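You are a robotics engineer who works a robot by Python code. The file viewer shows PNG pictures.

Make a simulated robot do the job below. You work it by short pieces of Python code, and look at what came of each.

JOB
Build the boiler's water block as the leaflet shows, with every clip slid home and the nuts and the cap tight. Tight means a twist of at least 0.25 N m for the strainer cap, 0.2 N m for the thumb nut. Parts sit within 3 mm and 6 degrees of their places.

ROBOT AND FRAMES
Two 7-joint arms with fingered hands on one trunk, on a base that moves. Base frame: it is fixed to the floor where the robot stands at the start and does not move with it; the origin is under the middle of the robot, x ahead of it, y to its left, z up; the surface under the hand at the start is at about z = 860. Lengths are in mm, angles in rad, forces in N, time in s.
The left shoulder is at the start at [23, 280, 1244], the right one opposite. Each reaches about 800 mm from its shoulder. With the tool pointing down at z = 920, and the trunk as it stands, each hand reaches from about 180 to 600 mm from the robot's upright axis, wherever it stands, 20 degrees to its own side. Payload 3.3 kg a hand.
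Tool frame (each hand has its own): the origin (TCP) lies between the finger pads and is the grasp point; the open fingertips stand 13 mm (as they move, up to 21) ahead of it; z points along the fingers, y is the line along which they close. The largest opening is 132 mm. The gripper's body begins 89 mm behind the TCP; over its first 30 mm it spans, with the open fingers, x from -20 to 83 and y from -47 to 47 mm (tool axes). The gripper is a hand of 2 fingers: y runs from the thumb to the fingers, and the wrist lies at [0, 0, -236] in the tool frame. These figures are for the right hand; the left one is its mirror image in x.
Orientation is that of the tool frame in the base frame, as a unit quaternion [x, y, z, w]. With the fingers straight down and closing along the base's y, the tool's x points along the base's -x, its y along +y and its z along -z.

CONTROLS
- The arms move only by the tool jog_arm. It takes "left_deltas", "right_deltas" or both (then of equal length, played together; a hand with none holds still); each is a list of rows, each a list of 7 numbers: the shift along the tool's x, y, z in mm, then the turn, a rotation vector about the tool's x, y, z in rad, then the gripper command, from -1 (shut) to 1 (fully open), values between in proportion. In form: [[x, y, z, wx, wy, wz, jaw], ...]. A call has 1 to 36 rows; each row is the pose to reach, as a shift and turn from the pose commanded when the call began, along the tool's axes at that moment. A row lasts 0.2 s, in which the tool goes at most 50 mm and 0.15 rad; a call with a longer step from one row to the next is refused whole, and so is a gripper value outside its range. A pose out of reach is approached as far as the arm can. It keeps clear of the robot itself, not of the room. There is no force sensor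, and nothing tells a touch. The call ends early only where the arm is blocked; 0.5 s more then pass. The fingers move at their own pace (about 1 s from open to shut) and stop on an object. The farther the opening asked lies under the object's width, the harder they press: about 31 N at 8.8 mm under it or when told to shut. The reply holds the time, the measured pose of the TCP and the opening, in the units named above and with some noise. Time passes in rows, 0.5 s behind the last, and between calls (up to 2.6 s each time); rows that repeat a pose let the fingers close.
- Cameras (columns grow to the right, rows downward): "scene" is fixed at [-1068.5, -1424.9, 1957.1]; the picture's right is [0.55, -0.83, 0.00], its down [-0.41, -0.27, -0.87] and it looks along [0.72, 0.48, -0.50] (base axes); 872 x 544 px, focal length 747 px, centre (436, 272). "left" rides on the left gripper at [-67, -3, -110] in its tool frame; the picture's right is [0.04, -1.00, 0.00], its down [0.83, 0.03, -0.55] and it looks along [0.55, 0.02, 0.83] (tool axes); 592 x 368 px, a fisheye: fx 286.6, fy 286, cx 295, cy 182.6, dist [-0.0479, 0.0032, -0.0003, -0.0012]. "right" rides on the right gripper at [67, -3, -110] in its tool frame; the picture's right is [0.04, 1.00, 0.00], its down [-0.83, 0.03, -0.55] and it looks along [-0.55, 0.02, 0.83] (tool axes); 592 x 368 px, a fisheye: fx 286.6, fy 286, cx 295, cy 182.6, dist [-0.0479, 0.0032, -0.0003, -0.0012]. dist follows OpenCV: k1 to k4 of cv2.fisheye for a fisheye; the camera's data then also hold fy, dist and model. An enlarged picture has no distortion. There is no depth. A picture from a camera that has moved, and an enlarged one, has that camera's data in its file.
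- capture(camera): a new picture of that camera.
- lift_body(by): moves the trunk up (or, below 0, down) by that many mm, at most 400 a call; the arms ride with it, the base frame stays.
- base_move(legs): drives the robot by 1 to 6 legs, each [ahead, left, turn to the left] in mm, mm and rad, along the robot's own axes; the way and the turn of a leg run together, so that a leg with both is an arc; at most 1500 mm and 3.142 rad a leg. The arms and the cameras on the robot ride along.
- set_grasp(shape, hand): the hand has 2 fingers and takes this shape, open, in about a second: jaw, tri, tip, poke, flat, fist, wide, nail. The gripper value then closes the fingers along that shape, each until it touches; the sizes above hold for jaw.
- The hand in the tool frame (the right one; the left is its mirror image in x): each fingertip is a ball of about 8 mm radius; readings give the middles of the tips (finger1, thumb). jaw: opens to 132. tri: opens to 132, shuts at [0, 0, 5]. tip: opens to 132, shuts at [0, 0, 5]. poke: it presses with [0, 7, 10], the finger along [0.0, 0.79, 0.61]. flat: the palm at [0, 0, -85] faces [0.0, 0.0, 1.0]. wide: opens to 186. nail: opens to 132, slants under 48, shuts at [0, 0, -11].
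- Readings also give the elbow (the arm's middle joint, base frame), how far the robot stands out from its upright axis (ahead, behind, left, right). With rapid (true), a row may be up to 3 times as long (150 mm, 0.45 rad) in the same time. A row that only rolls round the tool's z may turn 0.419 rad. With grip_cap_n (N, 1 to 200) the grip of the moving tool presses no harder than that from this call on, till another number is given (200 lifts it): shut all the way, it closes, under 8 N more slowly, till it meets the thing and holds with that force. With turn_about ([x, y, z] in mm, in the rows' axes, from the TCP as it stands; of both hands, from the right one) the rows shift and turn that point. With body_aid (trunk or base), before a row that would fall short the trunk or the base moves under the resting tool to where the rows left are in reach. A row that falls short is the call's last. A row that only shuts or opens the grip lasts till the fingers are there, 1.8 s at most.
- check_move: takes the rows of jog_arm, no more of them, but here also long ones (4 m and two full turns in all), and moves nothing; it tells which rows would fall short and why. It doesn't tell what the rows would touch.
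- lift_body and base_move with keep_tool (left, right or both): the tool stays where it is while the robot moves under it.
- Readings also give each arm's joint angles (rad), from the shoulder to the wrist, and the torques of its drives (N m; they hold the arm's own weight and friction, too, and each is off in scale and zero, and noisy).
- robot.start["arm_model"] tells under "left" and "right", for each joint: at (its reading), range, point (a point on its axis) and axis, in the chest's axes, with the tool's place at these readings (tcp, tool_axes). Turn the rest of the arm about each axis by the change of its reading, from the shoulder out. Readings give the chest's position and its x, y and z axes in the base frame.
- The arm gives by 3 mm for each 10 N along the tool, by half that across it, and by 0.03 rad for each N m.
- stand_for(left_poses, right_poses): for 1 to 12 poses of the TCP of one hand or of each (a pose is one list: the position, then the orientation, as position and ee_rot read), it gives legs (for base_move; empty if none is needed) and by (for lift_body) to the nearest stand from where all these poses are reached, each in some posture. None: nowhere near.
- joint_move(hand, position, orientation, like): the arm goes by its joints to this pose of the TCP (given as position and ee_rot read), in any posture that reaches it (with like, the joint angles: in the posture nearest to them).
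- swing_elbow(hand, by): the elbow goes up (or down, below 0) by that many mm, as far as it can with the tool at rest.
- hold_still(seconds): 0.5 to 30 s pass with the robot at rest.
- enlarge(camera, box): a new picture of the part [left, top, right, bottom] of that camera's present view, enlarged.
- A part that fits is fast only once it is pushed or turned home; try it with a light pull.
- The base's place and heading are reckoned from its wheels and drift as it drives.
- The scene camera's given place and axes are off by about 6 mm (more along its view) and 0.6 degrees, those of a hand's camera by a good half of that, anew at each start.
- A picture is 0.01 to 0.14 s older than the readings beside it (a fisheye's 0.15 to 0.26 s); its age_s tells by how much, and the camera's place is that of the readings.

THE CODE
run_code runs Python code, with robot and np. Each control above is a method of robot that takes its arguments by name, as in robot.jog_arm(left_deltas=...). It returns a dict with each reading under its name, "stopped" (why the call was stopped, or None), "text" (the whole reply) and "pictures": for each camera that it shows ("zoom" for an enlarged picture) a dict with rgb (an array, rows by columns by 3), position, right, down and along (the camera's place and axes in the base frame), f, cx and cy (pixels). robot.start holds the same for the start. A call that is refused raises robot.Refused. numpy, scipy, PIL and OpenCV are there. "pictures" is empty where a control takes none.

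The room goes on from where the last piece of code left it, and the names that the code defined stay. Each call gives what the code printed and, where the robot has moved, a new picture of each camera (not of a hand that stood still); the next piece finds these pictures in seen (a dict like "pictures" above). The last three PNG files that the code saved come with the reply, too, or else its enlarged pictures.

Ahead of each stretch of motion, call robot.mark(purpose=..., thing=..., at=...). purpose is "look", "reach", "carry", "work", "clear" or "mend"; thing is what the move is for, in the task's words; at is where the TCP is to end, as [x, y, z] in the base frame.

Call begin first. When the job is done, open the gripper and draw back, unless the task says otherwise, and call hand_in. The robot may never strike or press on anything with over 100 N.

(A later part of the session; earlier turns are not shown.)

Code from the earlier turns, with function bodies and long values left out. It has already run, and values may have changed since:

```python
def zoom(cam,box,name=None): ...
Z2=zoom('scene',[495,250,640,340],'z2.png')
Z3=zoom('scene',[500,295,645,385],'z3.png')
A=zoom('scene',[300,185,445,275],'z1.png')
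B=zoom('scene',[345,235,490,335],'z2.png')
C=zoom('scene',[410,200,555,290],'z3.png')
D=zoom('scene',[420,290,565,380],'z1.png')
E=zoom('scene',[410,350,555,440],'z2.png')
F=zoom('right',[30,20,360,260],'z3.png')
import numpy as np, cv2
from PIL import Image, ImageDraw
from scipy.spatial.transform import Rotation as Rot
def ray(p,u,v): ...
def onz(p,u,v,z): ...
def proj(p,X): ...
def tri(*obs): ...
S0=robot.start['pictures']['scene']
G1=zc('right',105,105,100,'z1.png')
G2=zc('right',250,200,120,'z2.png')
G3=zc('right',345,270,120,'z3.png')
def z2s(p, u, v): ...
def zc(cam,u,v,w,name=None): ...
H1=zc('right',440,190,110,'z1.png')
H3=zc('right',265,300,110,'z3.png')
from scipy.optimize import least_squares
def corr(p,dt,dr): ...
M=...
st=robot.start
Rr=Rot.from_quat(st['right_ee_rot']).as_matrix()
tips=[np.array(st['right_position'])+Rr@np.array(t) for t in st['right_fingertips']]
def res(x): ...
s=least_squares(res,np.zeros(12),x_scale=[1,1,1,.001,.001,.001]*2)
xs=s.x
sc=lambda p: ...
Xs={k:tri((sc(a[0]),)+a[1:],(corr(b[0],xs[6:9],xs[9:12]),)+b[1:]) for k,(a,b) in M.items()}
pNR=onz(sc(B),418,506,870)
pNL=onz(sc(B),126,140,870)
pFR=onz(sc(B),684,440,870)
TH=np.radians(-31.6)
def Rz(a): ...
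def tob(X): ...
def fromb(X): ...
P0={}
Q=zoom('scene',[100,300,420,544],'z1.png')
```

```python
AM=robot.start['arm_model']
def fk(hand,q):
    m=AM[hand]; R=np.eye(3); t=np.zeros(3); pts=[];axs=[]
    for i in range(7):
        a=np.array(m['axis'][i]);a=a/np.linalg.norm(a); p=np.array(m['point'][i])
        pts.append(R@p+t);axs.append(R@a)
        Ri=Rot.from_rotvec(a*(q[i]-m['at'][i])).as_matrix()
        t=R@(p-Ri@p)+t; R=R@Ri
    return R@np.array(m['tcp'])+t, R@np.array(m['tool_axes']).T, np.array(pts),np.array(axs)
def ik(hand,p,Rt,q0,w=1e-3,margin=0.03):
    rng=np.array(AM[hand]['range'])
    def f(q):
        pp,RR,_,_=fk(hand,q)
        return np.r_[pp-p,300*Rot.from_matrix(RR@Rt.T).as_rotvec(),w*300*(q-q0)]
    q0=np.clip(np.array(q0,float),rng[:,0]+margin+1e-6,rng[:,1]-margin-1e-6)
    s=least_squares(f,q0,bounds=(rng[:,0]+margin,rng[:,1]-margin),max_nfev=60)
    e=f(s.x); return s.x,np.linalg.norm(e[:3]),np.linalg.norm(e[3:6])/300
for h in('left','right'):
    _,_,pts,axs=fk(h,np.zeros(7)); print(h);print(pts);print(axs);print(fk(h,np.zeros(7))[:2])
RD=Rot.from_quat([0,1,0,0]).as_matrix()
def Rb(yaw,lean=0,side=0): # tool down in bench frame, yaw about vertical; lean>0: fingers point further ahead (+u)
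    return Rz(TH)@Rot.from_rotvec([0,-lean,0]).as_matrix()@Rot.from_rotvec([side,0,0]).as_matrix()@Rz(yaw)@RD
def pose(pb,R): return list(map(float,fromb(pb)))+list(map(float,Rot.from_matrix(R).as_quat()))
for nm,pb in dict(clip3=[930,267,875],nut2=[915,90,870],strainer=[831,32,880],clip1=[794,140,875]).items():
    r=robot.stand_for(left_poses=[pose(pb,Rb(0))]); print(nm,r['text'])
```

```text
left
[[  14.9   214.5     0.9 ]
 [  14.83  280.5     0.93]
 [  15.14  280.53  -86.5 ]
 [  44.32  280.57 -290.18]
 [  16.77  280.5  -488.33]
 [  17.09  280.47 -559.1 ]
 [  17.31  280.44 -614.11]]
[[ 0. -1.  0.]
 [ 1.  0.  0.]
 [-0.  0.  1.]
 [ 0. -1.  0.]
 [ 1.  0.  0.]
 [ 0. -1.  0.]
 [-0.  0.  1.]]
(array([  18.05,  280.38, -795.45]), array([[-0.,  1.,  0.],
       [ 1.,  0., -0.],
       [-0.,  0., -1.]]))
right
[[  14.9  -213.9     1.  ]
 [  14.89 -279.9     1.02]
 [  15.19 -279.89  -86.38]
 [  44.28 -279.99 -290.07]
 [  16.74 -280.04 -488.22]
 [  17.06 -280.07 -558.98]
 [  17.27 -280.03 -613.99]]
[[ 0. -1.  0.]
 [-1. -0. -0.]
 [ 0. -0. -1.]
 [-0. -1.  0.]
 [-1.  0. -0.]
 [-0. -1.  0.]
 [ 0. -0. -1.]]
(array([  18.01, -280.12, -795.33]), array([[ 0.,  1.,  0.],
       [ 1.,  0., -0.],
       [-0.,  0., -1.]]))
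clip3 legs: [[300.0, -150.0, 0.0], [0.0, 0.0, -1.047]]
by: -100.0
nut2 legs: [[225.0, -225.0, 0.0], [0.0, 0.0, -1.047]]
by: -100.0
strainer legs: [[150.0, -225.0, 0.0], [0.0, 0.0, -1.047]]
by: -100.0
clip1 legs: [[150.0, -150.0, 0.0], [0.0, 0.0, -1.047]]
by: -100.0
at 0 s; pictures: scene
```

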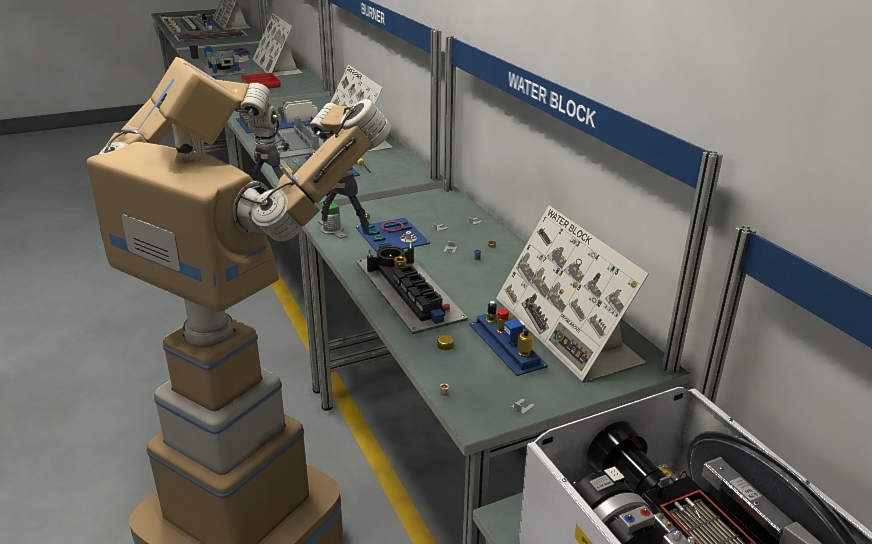

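```python
def sect(p,L,Rr_):
    f=lambda z:((onz(sc(p),*L,z[0])+onz(sc(p),*Rr_,z[0]))/2)[:2]@np.array([0.83,0.55])
    z=least_squares(f,[800.]).x[0]; return z,onz(sc(p),*L,z),onz(sc(p),*Rr_,z)
print('top',sect(Q,(220,100),(431,82)))
print('mid',sect(Q,(201,218),(485,188)))
print('low',sect(Q,(184,335),(534,293)))
print('base',sect(Q,(145,492),(617,425)))
Q3=zoom('scene',[60,100,340,340],'z1.png')
im=Image.fromarray(Q3['rgb']);d=ImageDraw.Draw(im)
for z in (850,900,950,1000,1244):
    pts=[proj(sc(Q3),[x,y,z]) for x,y in [(-100,-200),(100,-200),(100,200),(-100,200),(-100,-200)]]
    d.line([tuple(p) for p in pts],fill=(255,0,0)); d.text(tuple(pts[1]),str(z))
im.save('z1.png')
```

```text
top (np.float64(809.137044829679), array([-82.6 ,  88.96, 809.14]), array([ 85.58, -93.46, 809.14]))
mid (np.float64(638.6063584181006), array([-119.17,  124.18,  638.61]), array([ 121.15, -127.17,  638.61]))
low (np.float64(455.18398230428227), array([-155.96,  161.39,  455.18]), array([ 155.11, -160.11,  455.18]))
base (np.float64(192.0940684584426), array([-225.39,  228.24,  192.09]), array([ 224.39, -226.73,  192.09]))
at 0 s; pictures: z1.png
```

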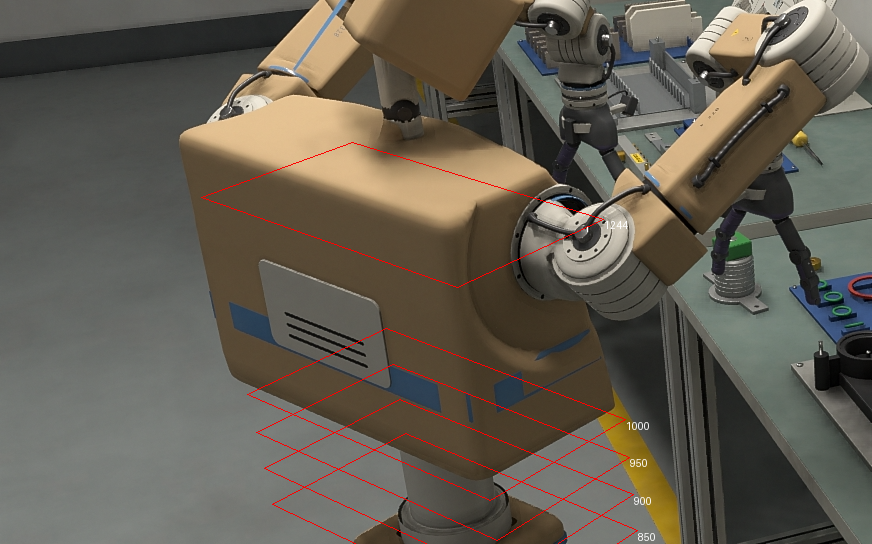

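```python
def gam(p,name,g=0.55,scale=1):
    a=(255*(p['rgb']/255.)**g).astype(np.uint8)
    im=Image.fromarray(a)
    if scale!=1: im=im.resize((int(im.width*scale),int(im.height*scale)),Image.BICUBIC)
    im.save(name); return im
K1=zc('scene',425,297,70); gam(K1,'z1.png'); print(K1['f'])
K2=zc('right',80,98,62); gam(K2,'z2.png',scale=1.5); print(K2['f'])
K3=zc('scene',392,260,70); gam(K3,'z3.png')
```

```text
9309.4
972.2
at 0 s; pictures: z1.png, z2.png, z3.png
```

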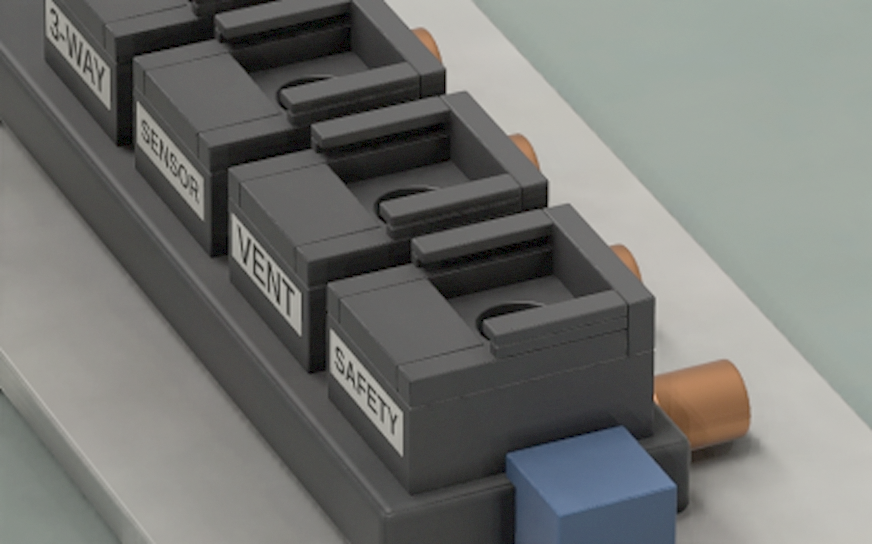

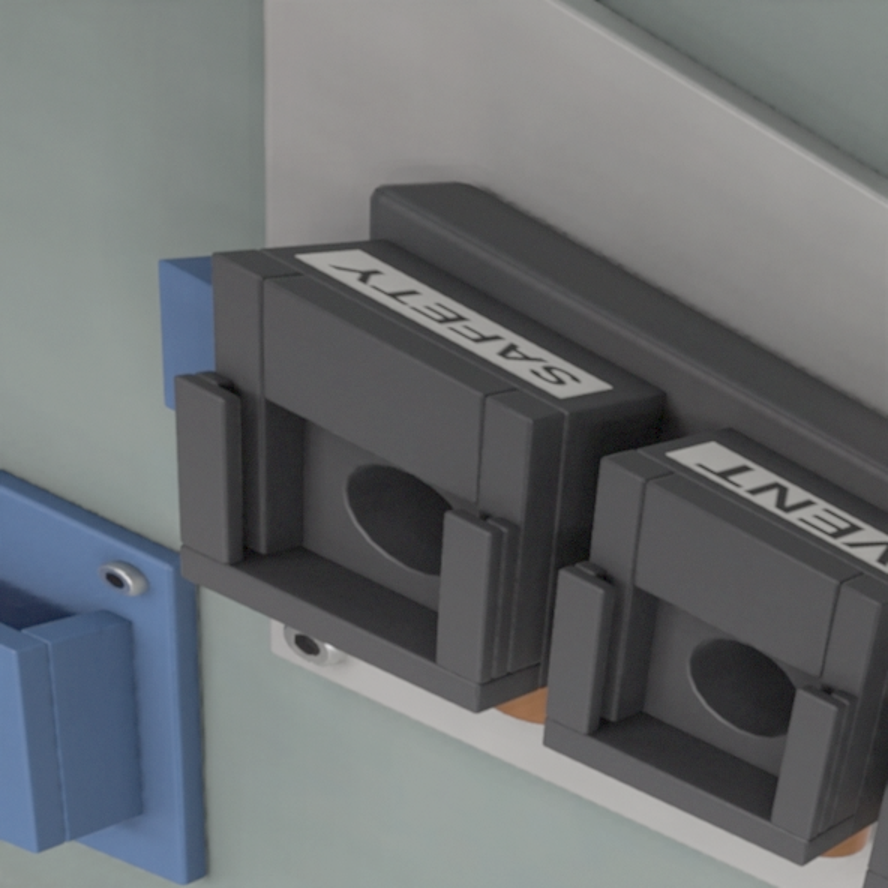

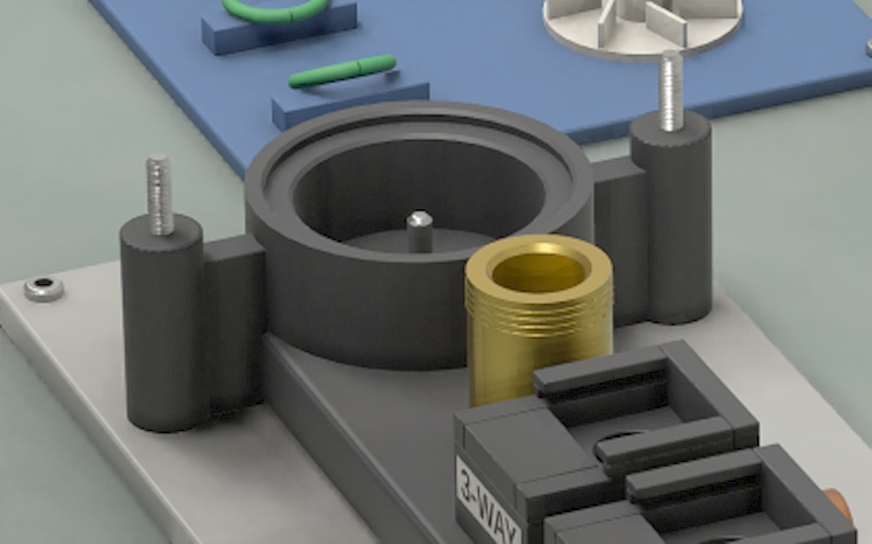

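```python
rc=lambda p:corr(p,xs[6:9],xs[9:12])
def T2(a,b):
    X,e=tri((sc(a[0]),)+a[1:],(rc(b[0]),)+b[1:]); return tob(X).round(1),e
k=1/1.5
print('front right top',T2((K1,396,366),(K2,214*k,253*k)))
print('front left top',T2((K1,328,282),(K2,533*k,420*k)))
print('back right top',T2((K1,654,295),(K2,181*k,575*k)))
print('back left top',T2((K1,570,205),(K2,478*k,711*k)))
print('right rail front outer',T2((K1,494,334),(K2,176*k,377*k)))
print('right rail front inner',T2((K1,482,320),(K2,224*k,399*k)))
print('left rail front inner',T2((K1,423,252),(K2,444*k,512*k)))
print('left rail front outer',T2((K1,412,239),(K2,489*k,535*k)))
print('pocket back left floor?',tob(onz(sc(K1),553,276,904)))
for z in (904,906,908):
  print(z,'pocket floor back right',tob(onz(rc(K2),301*k,546*k,z)),'bore',tob(onz(rc(K2),346*k,490*k,z)),tob(onz(rc(K2),405*k,520*k,z)))
z=912.5
for nm,(u,v) in dict(ledge_inner_r=(263,397),ledge_front_r=(264,279),ledge_front_l=(487,395),ledge_in_l=(478,505),wall_back_r=(262,554)).items(): print(nm,tob(onz(rc(K2),u*k,v*k,z)))
def circ(p,pts,z):
    P=np.array([tob(onz(p,u,v,z))[:2] for u,v in pts]); 
    s=least_squares(lambda x:np.linalg.norm(P-x[:2],axis=1)-x[2],np.r_[P.mean(0),10]); return s.x.round(1)
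for z in (920,922,924):
  print(z,'rim outer',circ(sc(K3),[(247,182),(593,182),(420,101),(420,262)],z),circ(rc(G2),[(197,335),(519,365),(345,229),(365,473)],z))
print('rim inner',circ(sc(K3),[(266,183),(574,183),(420,110),(420,252)],922))
print('cavity',circ(sc(K3),[(294,198),(547,198),(420,138)],919),circ(rc(G2),[(244,335),(475,355),(355,256),(360,433)],919))
print('brass outer',circ(sc(K3),[(467,269),(612,269),(540,235),(540,304)],931.4),'chamfer',circ(sc(K3),[(486,269),(593,269),(540,244),(540,294)],931.4),'bore',circ(rc(G2),[(29,250),(124,262),(75,219),(78,292)],930))
```

```text
front right top (array([ 523.9, -231.8,  921.4]), [0.17, 0.17])
front left top (array([ 525.9, -190.6,  918.7]), [0.24, 0.24])
back right top (array([ 583.2, -234.3,  925.3]), [0.02, 0.02])
back left top (array([ 583.5, -191. ,  924.2]), [0.1, 0.1])
right rail front outer (array([ 545.8, -234. ,  925.1]), [0.21, 0.21])
right rail front inner (array([ 545.7, -227.8,  925. ]), [0.04, 0.04])
left rail front inner (array([ 545.8, -197.2,  925.2]), [0.14, 0.14])
left rail front outer (array([ 546.1, -190.8,  925. ]), [0.14, 0.14])
pocket back left floor? [ 581.83 -186.22  904.  ]
904 pocket floor back right [ 583.76 -234.66  904.  ] bore [ 567.59 -227.98  904.  ] [ 567.7  -218.91  904.  ]
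906 pocket floor back right [ 582.09 -233.01  906.  ] bore [ 566.03 -226.38  906.  ] [ 566.14 -217.37  906.  ]
908 pocket floor back right [ 580.41 -231.36  908.  ] bore [ 564.47 -224.78  908.  ] [ 564.58 -215.84  908.  ]
ledge_inner_r [ 551.18 -233.2   912.5 ]
ledge_front_r [ 530.  -233.   912.5]
ledge_front_l [ 529.67 -201.68  912.5 ]
ledge_in_l [ 550.95 -201.81  912.5 ]
wall_back_r [ 582.19 -233.45  912.5 ]
920 rim outer [560.8  78.2  41.5] [559.9  80.6  41.4]
922 rim outer [559.4  74.6  41.4] [558.3  79.9  41.1]
924 rim outer [558.   71.1  41.4] [556.7  79.2  40.8]
rim inner [559.5  74.7  36.7]
cavity [558.5  72.3  30.3] [557.5  79.4  29.8]
brass outer [561.4   5.   17. ] chamfer [561.5   5.2  12.4] bore [561.7   6.   10.9]
at 0 s; pictures: none, as the robot has not moved
```

```python
_AMc={h:dict(ax=np.array([np.array(a)/np.linalg.norm(a) for a in AM[h]['axis']]),pt=np.array(AM[h]['point']),at=np.array(AM[h]['at']),rng=np.array(AM[h]['range']),tcp=np.array(AM[h]['tcp']),R=Rot.from_matrix(np.array(AM[h]['tool_axes']).T).as_matrix()) for h in AM}
for h in _AMc:
    m=_AMc[h]; m['K']=np.array([[[0,-a[2],a[1]],[a[2],0,-a[0]],[-a[1],a[0],0]] for a in m['ax']]); m['K2']=m['K']@m['K']
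def fk(hand,q):
    m=_AMc[hand]; d=np.asarray(q)-m['at']
    Ri=np.eye(3)+np.sin(d)[:,None,None]*m['K']+(1-np.cos(d))[:,None,None]*m['K2']
    R=np.eye(3);t=np.zeros(3);pts=np.zeros((7,3));axs=np.zeros((7,3))
    for i in range(7):
        p=m['pt'][i]; pts[i]=R@p+t; axs[i]=R@m['ax'][i]
        R=R@Ri[i]; t=pts[i]-R@p
    return R@m['tcp']+t,R@m['R'],pts,axs
def rlog(R): return cv2.Rodrigues(np.ascontiguousarray(R))[0].ravel()
def ik(hand,p,Rt,q0,margin=0.05,it=60):
    rng=_AMc[hand]['rng']; lo=rng[:,0]+margin; hi=rng[:,1]-margin; lo[3]=0.3
    q=np.clip(np.array(q0,float),lo,hi)
    for k in range(it):
        pp,RR,pts,axs=fk(hand,q)
        e=np.r_[p-pp,300*rlog(Rt@RR.T)]
        if np.linalg.norm(e)<0.05: break
        J=np.r_[np.cross(axs,pp-pts).T,300*axs.T]
        en=e*min(1,80/np.linalg.norm(e)); free=np.ones(7,bool)
        for _ in range(3):
            Jf=J*free; dq=Jf.T@np.linalg.solve(Jf@Jf.T+100*np.eye(6),en)
            bad=((q<=lo+1e-9)&(dq<0))|((q>=hi-1e-9)&(dq>0))
            if not (bad&free).any(): break
            free&=~bad
        q=np.clip(q+dq,lo,hi)
    return q,np.linalg.norm(e[:3]),np.linalg.norm(e[3:])/300
QL0=np.array([2.115,0.199,-2.068,1.422,-1.272,0.565,1.18]); QR0=np.array(robot.start['right_joint angles'])
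def reach(hand,pb,R,stand,q0=None):
    u,v,dl,dz=stand
    Rc=Rz(TH+dl)@Rot.from_rotvec([0,0.0187,0]).as_matrix(); pc=fromb([u,v,1244+dz])+Rz(TH+dl)@[6.5,0,0]
    q0=(QL0 if hand=='left' else QR0) if q0 is None else q0
    return ik(hand,Rc.T@(fromb(pb)-pc),Rc.T@R,q0)
pi=np.pi
TL={'imp':([686,237,890],pi),'motor':([484,420,950],pi),'pumpHi':([561,81,1060],pi),'nut1':([622,454,872],pi),'studN':([496,81,935],pi),'studF':([628,81,935],pi),'nut2':([915,90,872],pi),'strainer':([831,32,885],pi),'clip3':([930,267,878],pi),'sockS':([561,-212,930],pi)}
TR={'turb':([452,-522,875],0),'brass':([561,6,945],0),'vent':([681,-499,930],0),'ventHi':([681,-499,1000],0),'clip4':([574,-650,878],0),'sockW':([561,-50,1000],0)}
for stand in [(250,-50,0,0),(250,-50,0,-60),(270,-50,-.15,-60),(270,-30,-.3,-60),(270,-30,-.3,0),(220,-50,0,0)]:
    print(stand)
    print('  L',{k:round(reach('left',p,Rb(y),stand)[1]) for k,(p,y) in TL.items()})
    print('  R',{k:round(reach('right',p,Rb(y),stand)[1]) for k,(p,y) in TR.items()})
```

```text
(250, -50, 0, 0)
  L {'imp': 0, 'motor': 18, 'pumpHi': 0, 'nut1': 0, 'studN': 0, 'studF': 0, 'nut2': 343, 'strainer': 42, 'clip3': 77, 'sockS': 60}
  R {'turb': 0, 'brass': 5, 'vent': 0, 'ventHi': 0, 'clip4': 0, 'sockW': 0}
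(250, -50, 0, -60)
  L {'imp': 0, 'motor': 96, 'pumpHi': 0, 'nut1': 0, 'studN': 0, 'studF': 0, 'nut2': 221, 'strainer': 38, 'clip3': 205, 'sockS': 60}
  R {'turb': 30, 'brass': 4, 'vent': 0, 'ventHi': 0, 'clip4': 0, 'sockW': 0}
(270, -50, -0.15, -60)
  L {'imp': 0, 'motor': 145, 'pumpHi': 0, 'nut1': 0, 'studN': 15, 'studF': 0, 'nut2': 119, 'strainer': 29, 'clip3': 158, 'sockS': 35}
  R {'turb': 0, 'brass': 24, 'vent': 0, 'ventHi': 0, 'clip4': 0, 'sockW': 0}
(270, -30, -0.3, -60)
  L {'imp': 0, 'motor': 140, 'pumpHi': 0, 'nut1': 225, 'studN': 28, 'studF': 0, 'nut2': 128, 'strainer': 0, 'clip3': 164, 'sockS': 22}
  R {'turb': 0, 'brass': 36, 'vent': 0, 'ventHi': 12, 'clip4': 0, 'sockW': 6}
(270, -30, -0.3, 0)
  L {'imp': 0, 'motor': 9, 'pumpHi': 0, 'nut1': 0, 'studN': 21, 'studF': 0, 'nut2': 212, 'strainer': 0, 'clip3': 228, 'sockS': 23}
  R {'turb': 0, 'brass': 37, 'vent': 0, 'ventHi': 0, 'clip4': 0, 'sockW': 8}
(220, -50, 0, 0)
  L {'imp': 0, 'motor': 0, 'pumpHi': 0, 'nut1': 0, 'studN': 0, 'studF': 0, 'nut2': 96, 'strainer': 194, 'clip3': 95, 'sockS': 62}
  R {'turb': 0, 'brass': 8, 'vent': 0, 'ventHi': 0, 'clip4': 0, 'sockW': 0}
at 0 s; pictures: none, as the robot has not moved
```

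```python
def ik(hand,p,Rt,q0,margin=0.05,it=80):
    rng=_AMc[hand]['rng']; lo=rng[:,0]+margin; hi=rng[:,1]-margin; lo[3]=0.35
    q=np.clip(np.array(q0,float),lo,hi); lam=100.
    def err(q):
        pp,RR,pts,axs=fk(hand,q); return np.r_[p-pp,300*rlog(Rt@RR.T)],pp,pts,axs
    e,pp,pts,axs=err(q)
    for k in range(it):
        n=np.linalg.norm(e)
        if n<0.05: break
        J=np.r_[np.cross(axs,pp-pts).T,300*axs.T]
        en=e*min(1,100/n); free=np.ones(7,bool)
        for _ in range(3):
            Jf=J*free; dq=Jf.T@np.linalg.solve(Jf@Jf.T+lam*np.eye(6),en)
            bad=((q<=lo+1e-9)&(dq<0))|((q>=hi-1e-9)&(dq>0))
            if not (bad&free).any(): break
            free&=~bad
        dq*=min(1,0.3/max(1e-9,np.abs(dq).max()))
        q2=np.clip(q+dq,lo,hi); r=err(q2)
        if np.linalg.norm(r[0])<n-1e-3: q=q2; e,pp,pts,axs=r; lam=max(lam/2,10)
        else:
            lam*=6
            if lam>1e6: break
    return q,np.linalg.norm(e[:3]),np.linalg.norm(e[3:])/300
for dz,z in((0,930),(0,1020),(-80,930),(100,930)):
    print('trunk',dz,'z',z,' right hand; rows x=700..200, cols y=200..-800')
    for x in range(650,150,-50):
        row=''
        for y in range(200,-801,-50):
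            q,e,er=ik('right',np.array([x-8,y,z-1244-dz]),RD,QR0)
            row+='#' if e+300*er<1 else '.'
        print(x,row)
```

```text
trunk 0 z 930  right hand; rows x=700..200, cols y=200..-800
650 .....................
600 .....................
550 .....................
500 ......########.......
450 .....###########.....
400 ....#############....
350 ....##############...
300 ....###############..
250 ....##########....#..
200 ....###............#.
trunk 0 z 1020  right hand; rows x=700..200, cols y=200..-800
650 .....................
600 .....................
550 .....................
500 ......#######........
450 .....##########......
400 ....#############....
350 ....###########......
300 ...###########.......
250 ...######...#........
200 ....###..............
trunk -80 z 930  right hand; rows x=700..200, cols y=200..-800
650 .....................
600 .....................
550 .....................
500 ......########.......
450 .....##########......
400 ....#############....
350 ....#############....
300 ...###########.......
250 ...######...#........
200 ....###..............
trunk 100 z 930  right hand; rows x=700..200, cols y=200..-800
650 .....................
600 .....................
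550 .....................
500 .......#######.......
450 .....###########.....
400 ....#############....
350 ....##############...
300 ....###############..
250 ....###############..
200 ....################.
at 0 s; pictures: none, as the robot has not moved
```

```python
seq=[('imp hi',[686,237,960],pi/2),('imp',[686,237,882],pi/2),('pump hi',[561,81,970],pi/2),('pump',[561,81,908],pi/2),('ring',[667,326,875],pi*.75),('pump',[561,81,925],pi*.75),
('motor hi',[484,420,1020],pi+.19),('motor',[484,420,950],pi+.19),('motor hi',[484,420,1050],pi+.19),('pump hi',[561,81,1050],pi/2),('nut1',[622,454,872],pi),('studN hi',[496,81,1000],pi),('studN a',[496,81,935],pi*1.33),('studN b',[496,81,935],pi*.67)]
for stand in [(195,-10,0,0),(195,-10,0,60),(180,-30,0,60)]:
    print(stand); q=np.array(robot.start['left_joint angles'])
    for n,p,y in seq:
        q,e,er=reach('left',p,Rb(y),stand,q); print('  ',n,round(e+300*er,1),q)
r=robot.capture(camera='left'); print(r.keys(), r['text'])
```

```text
(195, -10, 0, 0)
   imp hi 0.0 [ 1.8   0.27 -2.    1.04 -1.35  0.37 -0.8 ]
   imp 0.0 [ 1.63  0.24 -2.04  0.97 -1.21  0.29 -0.81]
   pump hi 0.0 [ 1.79  0.11 -1.74  1.63 -1.42  0.2  -0.05]
   pump 0.0 [ 1.66  0.09 -1.82  1.58 -1.33  0.08 -0.08]
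   ring 0.0 [ 1.6   0.51 -1.95  1.09 -1.25  0.18 -0.18]
   pump 0.0 [ 1.66  0.1  -1.73  1.59 -1.41  0.07  0.7 ]
   motor hi 0.0 [ 2.58  1.14 -2.48  2.14 -1.4   0.32  1.04]
   motor 0.0 [ 2.35  1.16 -2.52  2.13 -1.23  0.12  1.04]
   motor hi 2.3 [ 2.68  1.09 -2.52  2.13 -1.42  0.41  1.04]
   pump hi 0.0 [ 2.3   0.03 -2.14  1.72 -0.93  0.63  0.12]
   nut1 0.0 [ 1.85  0.75 -2.5   1.29 -0.88  0.38  0.59]
   studN hi 0.0 [ 2.09  0.1  -1.91  2.01 -1.1   0.34  1.9 ]
   studN a 0.0 [ 1.87  0.08 -1.94  1.96 -1.15  0.14  2.89]
   studN b 0.0 [ 2.01  0.02 -2.12  1.98 -0.92  0.2   0.88]
(195, -10, 0, 60)
   imp hi 0.0 [ 1.67  0.26 -2.02  0.99 -1.25  0.3  -0.81]
   imp 0.0 [ 1.49  0.18 -2.09  0.8  -1.11  0.29 -0.85]
   pump hi 0.0 [ 1.62  0.1  -1.74  1.57 -1.4   0.03 -0.11]
   pump 0.0 [ 1.49  0.07 -1.83  1.46 -1.3  -0.06 -0.18]
   ring 0.0 [ 1.43  0.46 -1.89  0.92 -1.17  0.12 -0.28]
   pump 0.0 [ 1.47  0.09 -1.71  1.47 -1.41 -0.1   0.59]
   motor hi 0.1 [ 2.18  1.23 -2.22  2.12 -1.4   0.12  1.03]
   motor 0.0 [ 1.97  1.2  -2.3   2.05 -1.18 -0.04  0.98]
   motor hi 0.1 [ 2.4   1.19 -2.37  2.14 -1.4   0.21  1.04]
   pump hi 0.0 [ 2.1   0.04 -2.09  1.72 -1.01  0.43  0.1 ]
   nut1 0.0 [ 1.62  0.72 -2.39  1.14 -0.83  0.33  0.53]
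   studN hi 0.0 [ 1.86  0.09 -1.9   1.96 -1.19  0.14  1.85]
   studN a 0.0 [ 1.64  0.08 -1.93  1.86 -1.22 -0.04  2.8 ]
   studN b 0.0 [ 1.81  0.   -2.14  1.89 -0.97  0.04  0.8 ]
(180, -30, 0, 60)
   imp hi 0.0 [ 1.66  0.22 -2.07  0.83 -1.24  0.37 -0.92]
   imp 0.0 [ 1.47  0.12 -2.17  0.6  -1.09  0.42 -0.96]
   pump hi 0.0 [ 1.61  0.15 -1.73  1.53 -1.42  0.03 -0.19]
   pump 0.0 [ 1.49  0.13 -1.81  1.43 -1.31 -0.06 -0.26]
   ring 0.0 [ 1.42  0.39 -1.92  0.69 -1.18  0.21 -0.42]
   pump 0.0 [ 1.46  0.14 -1.69  1.44 -1.41 -0.1   0.51]
   motor hi 0.0 [ 2.17  1.23 -2.22  2.   -1.41  0.13  0.91]
   motor 0.0 [ 1.96  1.2  -2.29  1.94 -1.18 -0.    0.88]
   motor hi 0.0 [ 2.39  1.18 -2.39  2.02 -1.4   0.22  0.92]
   pump hi 0.0 [ 2.09  0.08 -2.12  1.69 -1.01  0.44  0.02]
   nut1 0.0 [ 1.57  0.67 -2.4   0.95 -0.83  0.44  0.45]
   studN hi 0.0 [ 1.85  0.17 -1.9   1.95 -1.21  0.14  1.77]
   studN a 0.0 [ 1.63  0.16 -1.91  1.85 -1.24 -0.05  2.71]
   studN b 0.0 [ 1.79  0.08 -2.13  1.88 -0.99  0.04  0.71]
dict_keys(['stopped', 'text', 'taken', 'pictures']) taken
at 0 s; pictures: none, as the robot has not moved
```

```python
ST=dict(robot.start)
def upd(r):
    for k,v in r.items():
        if k not in('pictures',): ST[k]=v
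    if r.get('stopped'): print('STOPPED:',r['stopped'])
    return r
def base_leg(u,v,dl):
    x,y,h=ST['robot x, y, heading']; d=Rz(-h)@(fromb([u,v,0])-[x,y,0]); a=TH+dl-h
    k=1 if abs(a)<1e-6 else (a/2)/np.sin(a/2)
    w=Rz(-a/2)@d*k
    return [float(w[0]),float(w[1]),float(a)]
leg=base_leg(190,-15,0); print(leg)
robot.mark(purpose='reach',thing='impeller',at=[float(x) for x in fromb([634,158,1097])])
r=upd(robot.base_move(legs=[leg])); print(r['text'])
r=upd(robot.lift_body(by=50)); print(r['text'])
print(tob(ST['robot x, y, heading'][:2]+[0]),tob(ST['left_position']),tob(ST['right_position']))
```

```text
[179.4281005440958, -67.52291147089879, -0.5485240436302081]
t: 2.1
left_position: [620.3, -200.0, 1046.9]
left_ee_rot: [0.276, 0.961, 0.0, 0.0]
left_width: 131.8
left_shape: jaw
left_fingertips: [[-0.7, 74.2, 5.4], [0.1, -75.2, 4.9]]
left_joint angles: [2.117, 0.201, -2.066, 1.424, -1.274, 0.565, -1.963]
left_joint torques: [12.97, -0.04, 4.73, -3.22, 0.14, -0.06, -0.01]
left_elbow: [558.9, 6.9, 1380.9]
right_position: [360.9, -464.6, 1066.6]
right_ee_rot: [0.276, 0.961, 0.0, 0.0]
right_width: 131.7
right_shape: jaw
right_fingertips: [[0.3, 73.3, 4.8], [0.2, -74.7, 4.3]]
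right_joint angles: [2.269, 0.379, -2.004, 1.913, -1.208, 0.538, 1.494]
right_joint torques: [11.52, -0.39, 3.6, -2.65, 0.01, 0.05, 0.0]
right_elbow: [170.7, -554.7, 1411.4]
trunk travel left (down, up): [-525.0, 236.0]
robot x, y, heading: [156.2, -116.3, -0.566]
stands out: [534.0, 311.0, 386.0, 429.0]
chest position: [159.9, -117.5, 1244.4]
chest axes: [[0.8477, -0.5301, -0.0181], [0.5302, 0.8479, -0.0002], [0.0154, -0.0094, 0.9998]]
t: 3.3
left_position: [622.7, -200.0, 1096.2]
left_ee_rot: [0.276, 0.961, 0.0, -0.001]
left_width: 131.8
left_shape: jaw
left_fingertips: [[-0.7, 74.2, 5.4], [0.1, -75.2, 4.9]]
left_joint angles: [2.056, 0.209, -1.976, 1.377, -1.374, 0.513, -2.019]
left_joint torques: [13.88, 0.04, 5.39, -2.74, -0.13, -0.04, 0.03]
left_elbow: [560.7, 3.1, 1416.5]
right_position: [361.8, -464.5, 1115.9]
right_ee_rot: [0.276, 0.961, 0.001, -0.002]
right_width: 131.7
right_shape: jaw
right_fingertips: [[0.3, 73.3, 4.8], [0.2, -74.7, 4.3]]
right_joint angles: [2.091, 0.417, -1.758, 1.864, -1.461, 0.454, 1.429]
right_joint torques: [13.02, 0.31, 4.53, -1.84, -0.13, 0.05, 0.05]
right_elbow: [178.9, -571.1, 1427.0]
trunk travel left (down, up): [-575.0, 186.0]
robot x, y, heading: [155.9, -115.9, -0.566]
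stands out: [536.0, 311.0, 387.0, 432.0]
chest position: [157.3, -117.2, 1292.0]
chest axes: [[0.8483, -0.5293, -0.0117], [0.5294, 0.8484, 0.0002], [0.0098, -0.0064, 0.9999]]
[193.51 -17.03   0.  ] [ 635.17  155.94 1096.2 ] [ 551.55 -206.05 1115.9 ]
at 3 s; pictures: scene, right, left
```

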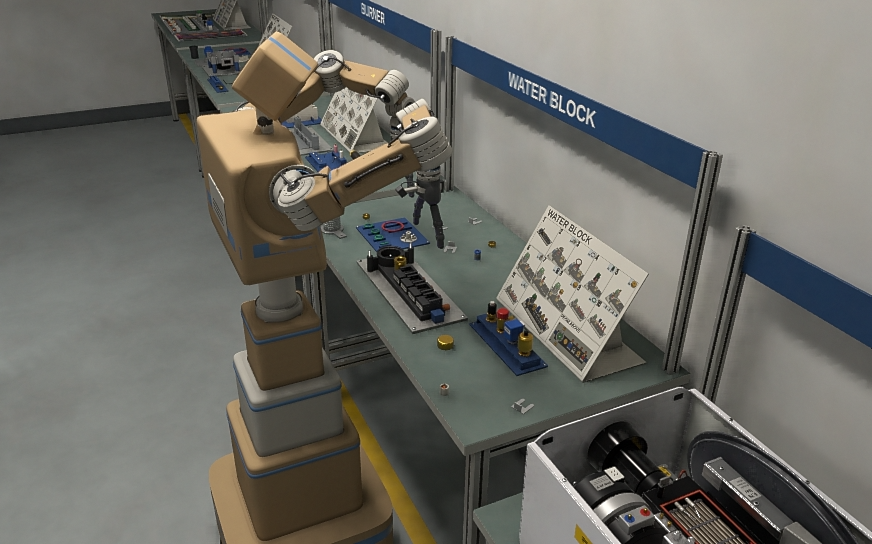

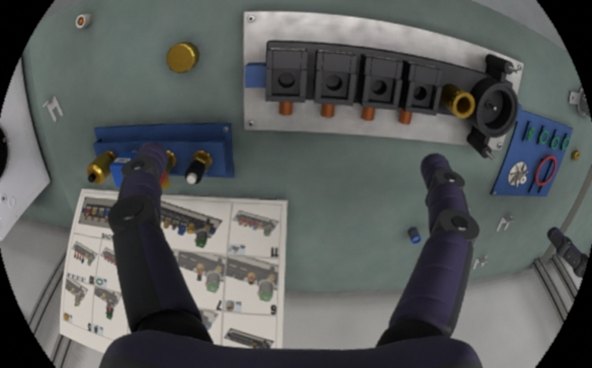

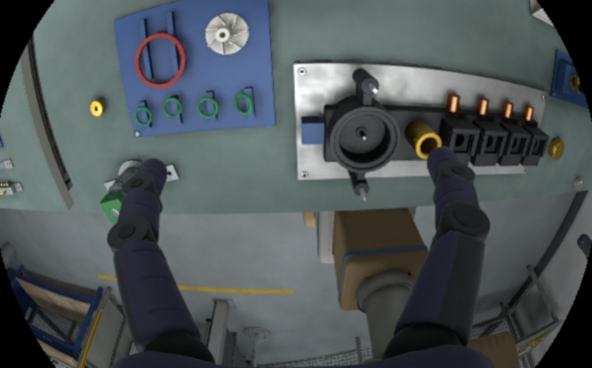

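```python
from scipy import ndimage as ndi
VIEWS={}; VID=[0]; STAND=[1]
def newview(): VID[0]+=1
CUR={}
def cur(cam):
    key=(cam,VID[0])
    if key not in CUR: CUR[key]=robot.capture(camera=cam)['pictures'][cam]
    return CUR[key]
def tobp(p):
    q=dict(p)
    for k in('position','right','down','along'): q[k]=tob(p[k])
    return q
CAL={'left':np.zeros(6),'right':np.zeros(6),'scene':np.r_[tob(xs[:3]),tob(xs[3:6])]}
DRIFT={1:np.zeros(3)}
def cal(p):
    # picture (bench axes) with the present calibration; hand cameras: correction in camera axes
    c=CAL[p['cam']]
    if p['cam']=='scene': return corr(p,c[:3],c[3:])
    R=np.array([p['right'],p['down'],p['along']]).T
    return corr(p,R@c[:3],R@c[3:])
def tag(p,cam):
    q=tobp(p); q['cam']=cam; q['vid']=VID[0]; q['stand']=STAND[0]
    if cam!='scene': q['tcp']=tob(ST[cam+'_position']); q['quat']=ST[cam+'_ee_rot']
    return q
def look(cam,X,size):
    p=cal(tag(cur(cam),cam)); X=np.array(X,float); c=proj(p,X)
    dist=np.linalg.norm(X-p['position']); w=size/dist*p['f']
    w=max(w,145 if cam=='scene' else 40); w=min(w,368)
    return tag(zc(cam,c[0],c[1],int(round(w))),cam)
def sheet(ims,name,cols=3,sz=None):
    ims=[i if isinstance(i,Image.Image) else Image.fromarray(i['rgb']) for i in ims]
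    if sz: ims=[i.resize((int(i.width*sz/i.height),sz),Image.LANCZOS) for i in ims]
    w=max(i.width for i in ims);h=max(i.height for i in ims); rows=(len(ims)+cols-1)//cols
    o=Image.new('RGB',(w*min(cols,len(ims)),h*rows))
    for k,i in enumerate(ims): o.paste(i,((k%cols)*w,(k//cols)*h))
    o.save(name)
newview()
a=look('left',[561,81,920],170); b=look('left',[686,237,880],70); c=look('left',[600,228,872],50); d=look('left',[667,326,876],110)
e=look('right',[561,-212,920],80); f=look('right',[561,-158,920],80)
g_=lambda p,g=0.6:Image.fromarray((255*(p['rgb']/255.)**g).astype(np.uint8))
sheet([g_(a),b,c,d],'z1.png',2); sheet([g_(e),g_(f)],'z2.png',2)
print(cur('left')['position'],cur('left')['right'],seen['left']['position'])
```

```text
[ 678.2 -239.1 1205.1] [-0.56 -0.83  0.  ] [ 678.2 -239.1 1205.1]
at 3 s; pictures: z1.png, z2.png
```

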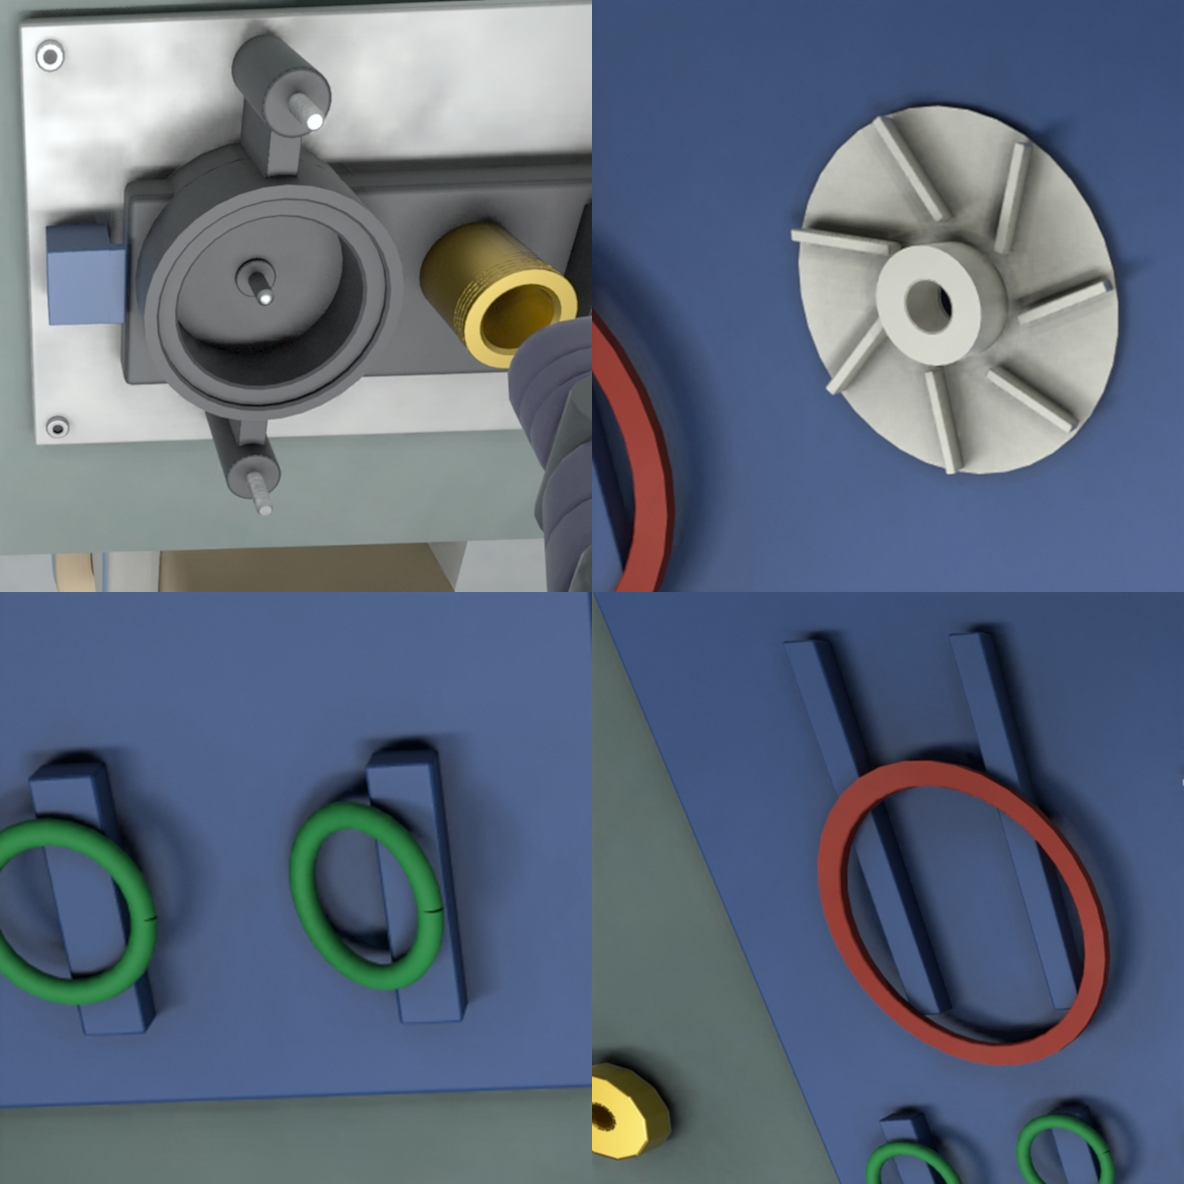

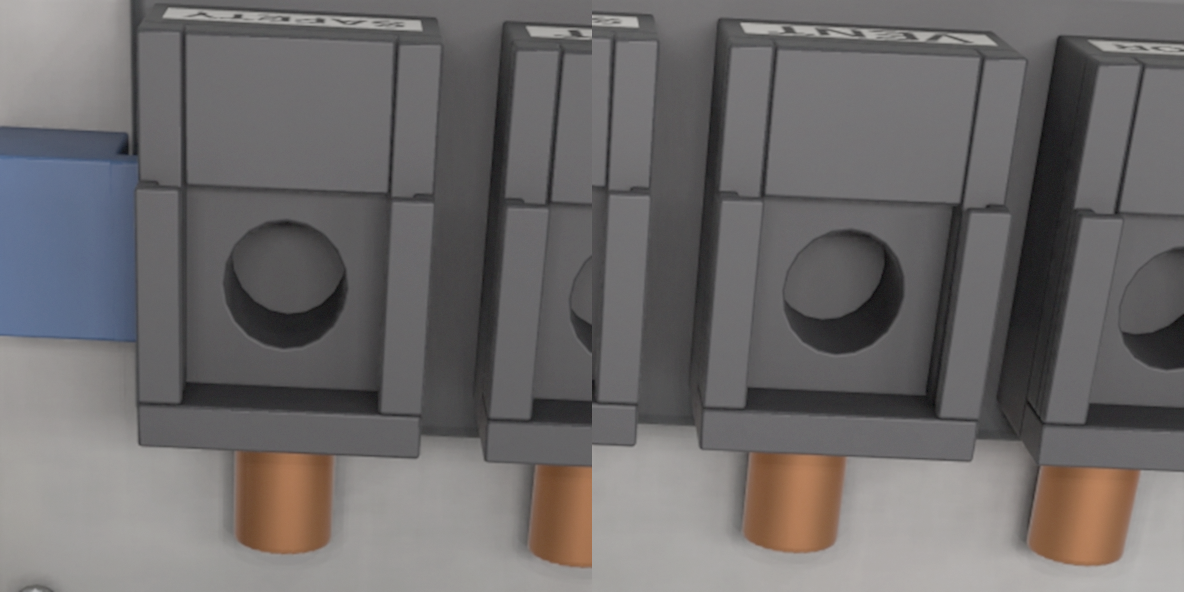

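```python
def ortho(p,X,half,s=10):
    # top view on plane z=X[2]; picture up = +u, picture left = +v
    n=int(2*half*s); a=(np.arange(n)-(n-1)/2)/s
    V,U=np.meshgrid(X[1]-a,X[0]-a)
    uv=proj(p,np.stack([U,V,np.full_like(U,X[2])],-1)).astype(np.float32)
    return cv2.remap(p['rgb'],uv[...,0],uv[...,1],cv2.INTER_CUBIC,borderMode=cv2.BORDER_REPLICATE)
def grid(img,X,half,s=10,step=5,g=0.7):
    im=Image.fromarray((255*(img/255.)**g).astype(np.uint8)); d=ImageDraw.Draw(im); n=img.shape[0]
    for val in np.arange(np.ceil((X[0]-half)/step)*step,X[0]+half,step):
        y=(n-1)/2+(X[0]-val)*s; d.line([(0,y),(8,y)],fill=(255,255,0)); d.text((10,y-5),'%g'%val,fill=(255,255,0))
    for val in np.arange(np.ceil((X[1]-half)/step)*step,X[1]+half,step):
        x=(n-1)/2+(X[1]-val)*s; d.line([(x,0),(x,8)],fill=(255,255,0)); d.text((x-8,10),'%g'%val,fill=(255,255,0))
    return im
def lum(rgb,ch=None):
    a=np.sqrt(rgb.astype(float)/255)
    return a.mean(-1) if ch is None else a@np.array(ch,float)
def fcirc(p,X,r,pol=1,win=8,ch=None,arcs=None,rtol=0.08,fixr=False,show=None,band=None):
    # pol=+1: brighter outside; -1: brighter inside; 0: either
    X=np.array(X,float); s=min(20,max(4,60/r)); half=r*(1+rtol)+win+3
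    img=ortho(p,X,half,s); n=img.shape[0]; L=ndi.gaussian_filter(lum(img,ch),max(1,0.15*s))
    gy,gx=np.gradient(L); ang=np.radians(np.arange(0,360,4.))
    if arcs: ang=np.array([t for t in ang if any((np.degrees(t)-a0)%360<=(a1-a0) for a0,a1 in arcs)])
    # angle 0 = +u, 90 = +v
    dx=-np.sin(ang);dy=-np.cos(ang); c=(n-1)/2; best=(-1e9,)
    w=int(win*s); G=np.hypot(gx,gy); cap=np.percentile(G,97)+1e-9; k=np.minimum(1,cap/(G+1e-9)); gxx=gx*k; gyy=gy*k
    for rr in ([r] if fixr else r*(1+np.linspace(-rtol,rtol,5))):
        acc=np.zeros((2*w+1,2*w+1))
        for a_,b_ in zip(dx,dy):
            x0=int(round(c+a_*rr*s))-w;y0=int(round(c+b_*rr*s))-w
            v=gxx[y0:y0+2*w+1,x0:x0+2*w+1]*a_+gyy[y0:y0+2*w+1,x0:x0+2*w+1]*b_
            acc+=np.abs(v) if pol==0 else pol*v
        i=np.unravel_index(acc.argmax(),acc.shape)
        if acc[i]>best[0]: best=(acc[i],c+i[1]-w,c+i[0]-w,rr*s)
    _,cx,cy,R=best; band=band or min(1.0,r*0.35)
    for it in range(2):
        t=np.linspace(-band*s,band*s,41); xs_=cx+dx[:,None]*(R+t); ys_=cy+dy[:,None]*(R+t)
        g=ndi.map_coordinates(gx,[ys_,xs_],order=1)*dx[:,None]+ndi.map_coordinates(gy,[ys_,xs_],order=1)*dy[:,None]
        g=np.abs(g) if pol==0 else pol*g; j=g.argmax(1); st_=g.max(1); ok=(j>0)&(j<40)&(st_>0.25*np.median(st_))
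        px=xs_[np.arange(len(j)),j][ok];py=ys_[np.arange(len(j)),j][ok]
        f=lambda x:(np.hypot(px-x[0],py-x[1])-(r*s if fixr else x[2]))/s
        so=least_squares(f,[cx,cy,R],loss='cauchy',f_scale=0.12); cx,cy,R=so.x
        if fixr:R=r*s
    out=np.array([X[0]-(cy-c)/s,X[1]-(cx-c)/s,X[2]]); q=np.median(np.abs(f(so.x)))
    if show is not None:
        im=Image.fromarray((255*(img/255.)**.7).astype(np.uint8));d=ImageDraw.Draw(im)
        for a_,b_ in zip(px,py): d.point((a_,b_),fill=(255,0,255))
        d.ellipse([cx-R,cy-R,cx+R,cy+R],outline=(255,0,0)); d.line([cx-4,cy,cx+4,cy],fill=(255,0,0));d.line([cx,cy-4,cx,cy+4],fill=(255,0,0))
        m=(R+4*s); im=im.crop((int(cx-m),int(cy-m),int(cx+m),int(cy+m))).resize((280,280),Image.LANCZOS); show.append(im)
    return out,R/s,q
LM={'sNR':[489,-260,872],'sFR':[634,-260,872],'sNL':[489,150,872],'sFL':[634,150,872],'tS1':[568,389,867.5],'tS2':[733,193,867.5],'rS1':[644,-297,867.5],
'rim':[561,81,919],'brass':[561.3,6,931.4],'studN':[495.5,81,938],'studF':[627.5,81,938],'shaft':[561.3,81,908],'imp':[686,237,889],
'b1':[561.4,-50,912],'b2':[561.4,-104,912],'b3':[561.4,-158,912],'b4':[561.4,-212,912]}
ims=[];PIC={}
for cam,names in (('left',['sNL','sFL','tS1','studN','studF','shaft','imp','brass']),('right',['sNR','sFR','sNL','rS1','tS2','studN','studF','brass']),('scene',['sNR','sFR','sNL','tS1','tS2','rS1','studF','shaft'])):
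    for nme in names:
        p=look(cam,LM[nme],45); PIC[cam,VID[0],nme]=p
        im=grid(ortho(cal(p),LM[nme],14),LM[nme],14); ImageDraw.Draw(im).text((100,260),cam+' '+nme,fill=(255,0,0)); ims.append(im)
sheet(ims,'z1.png',6)
```

```text
at 3 s; pictures: z1.png
```

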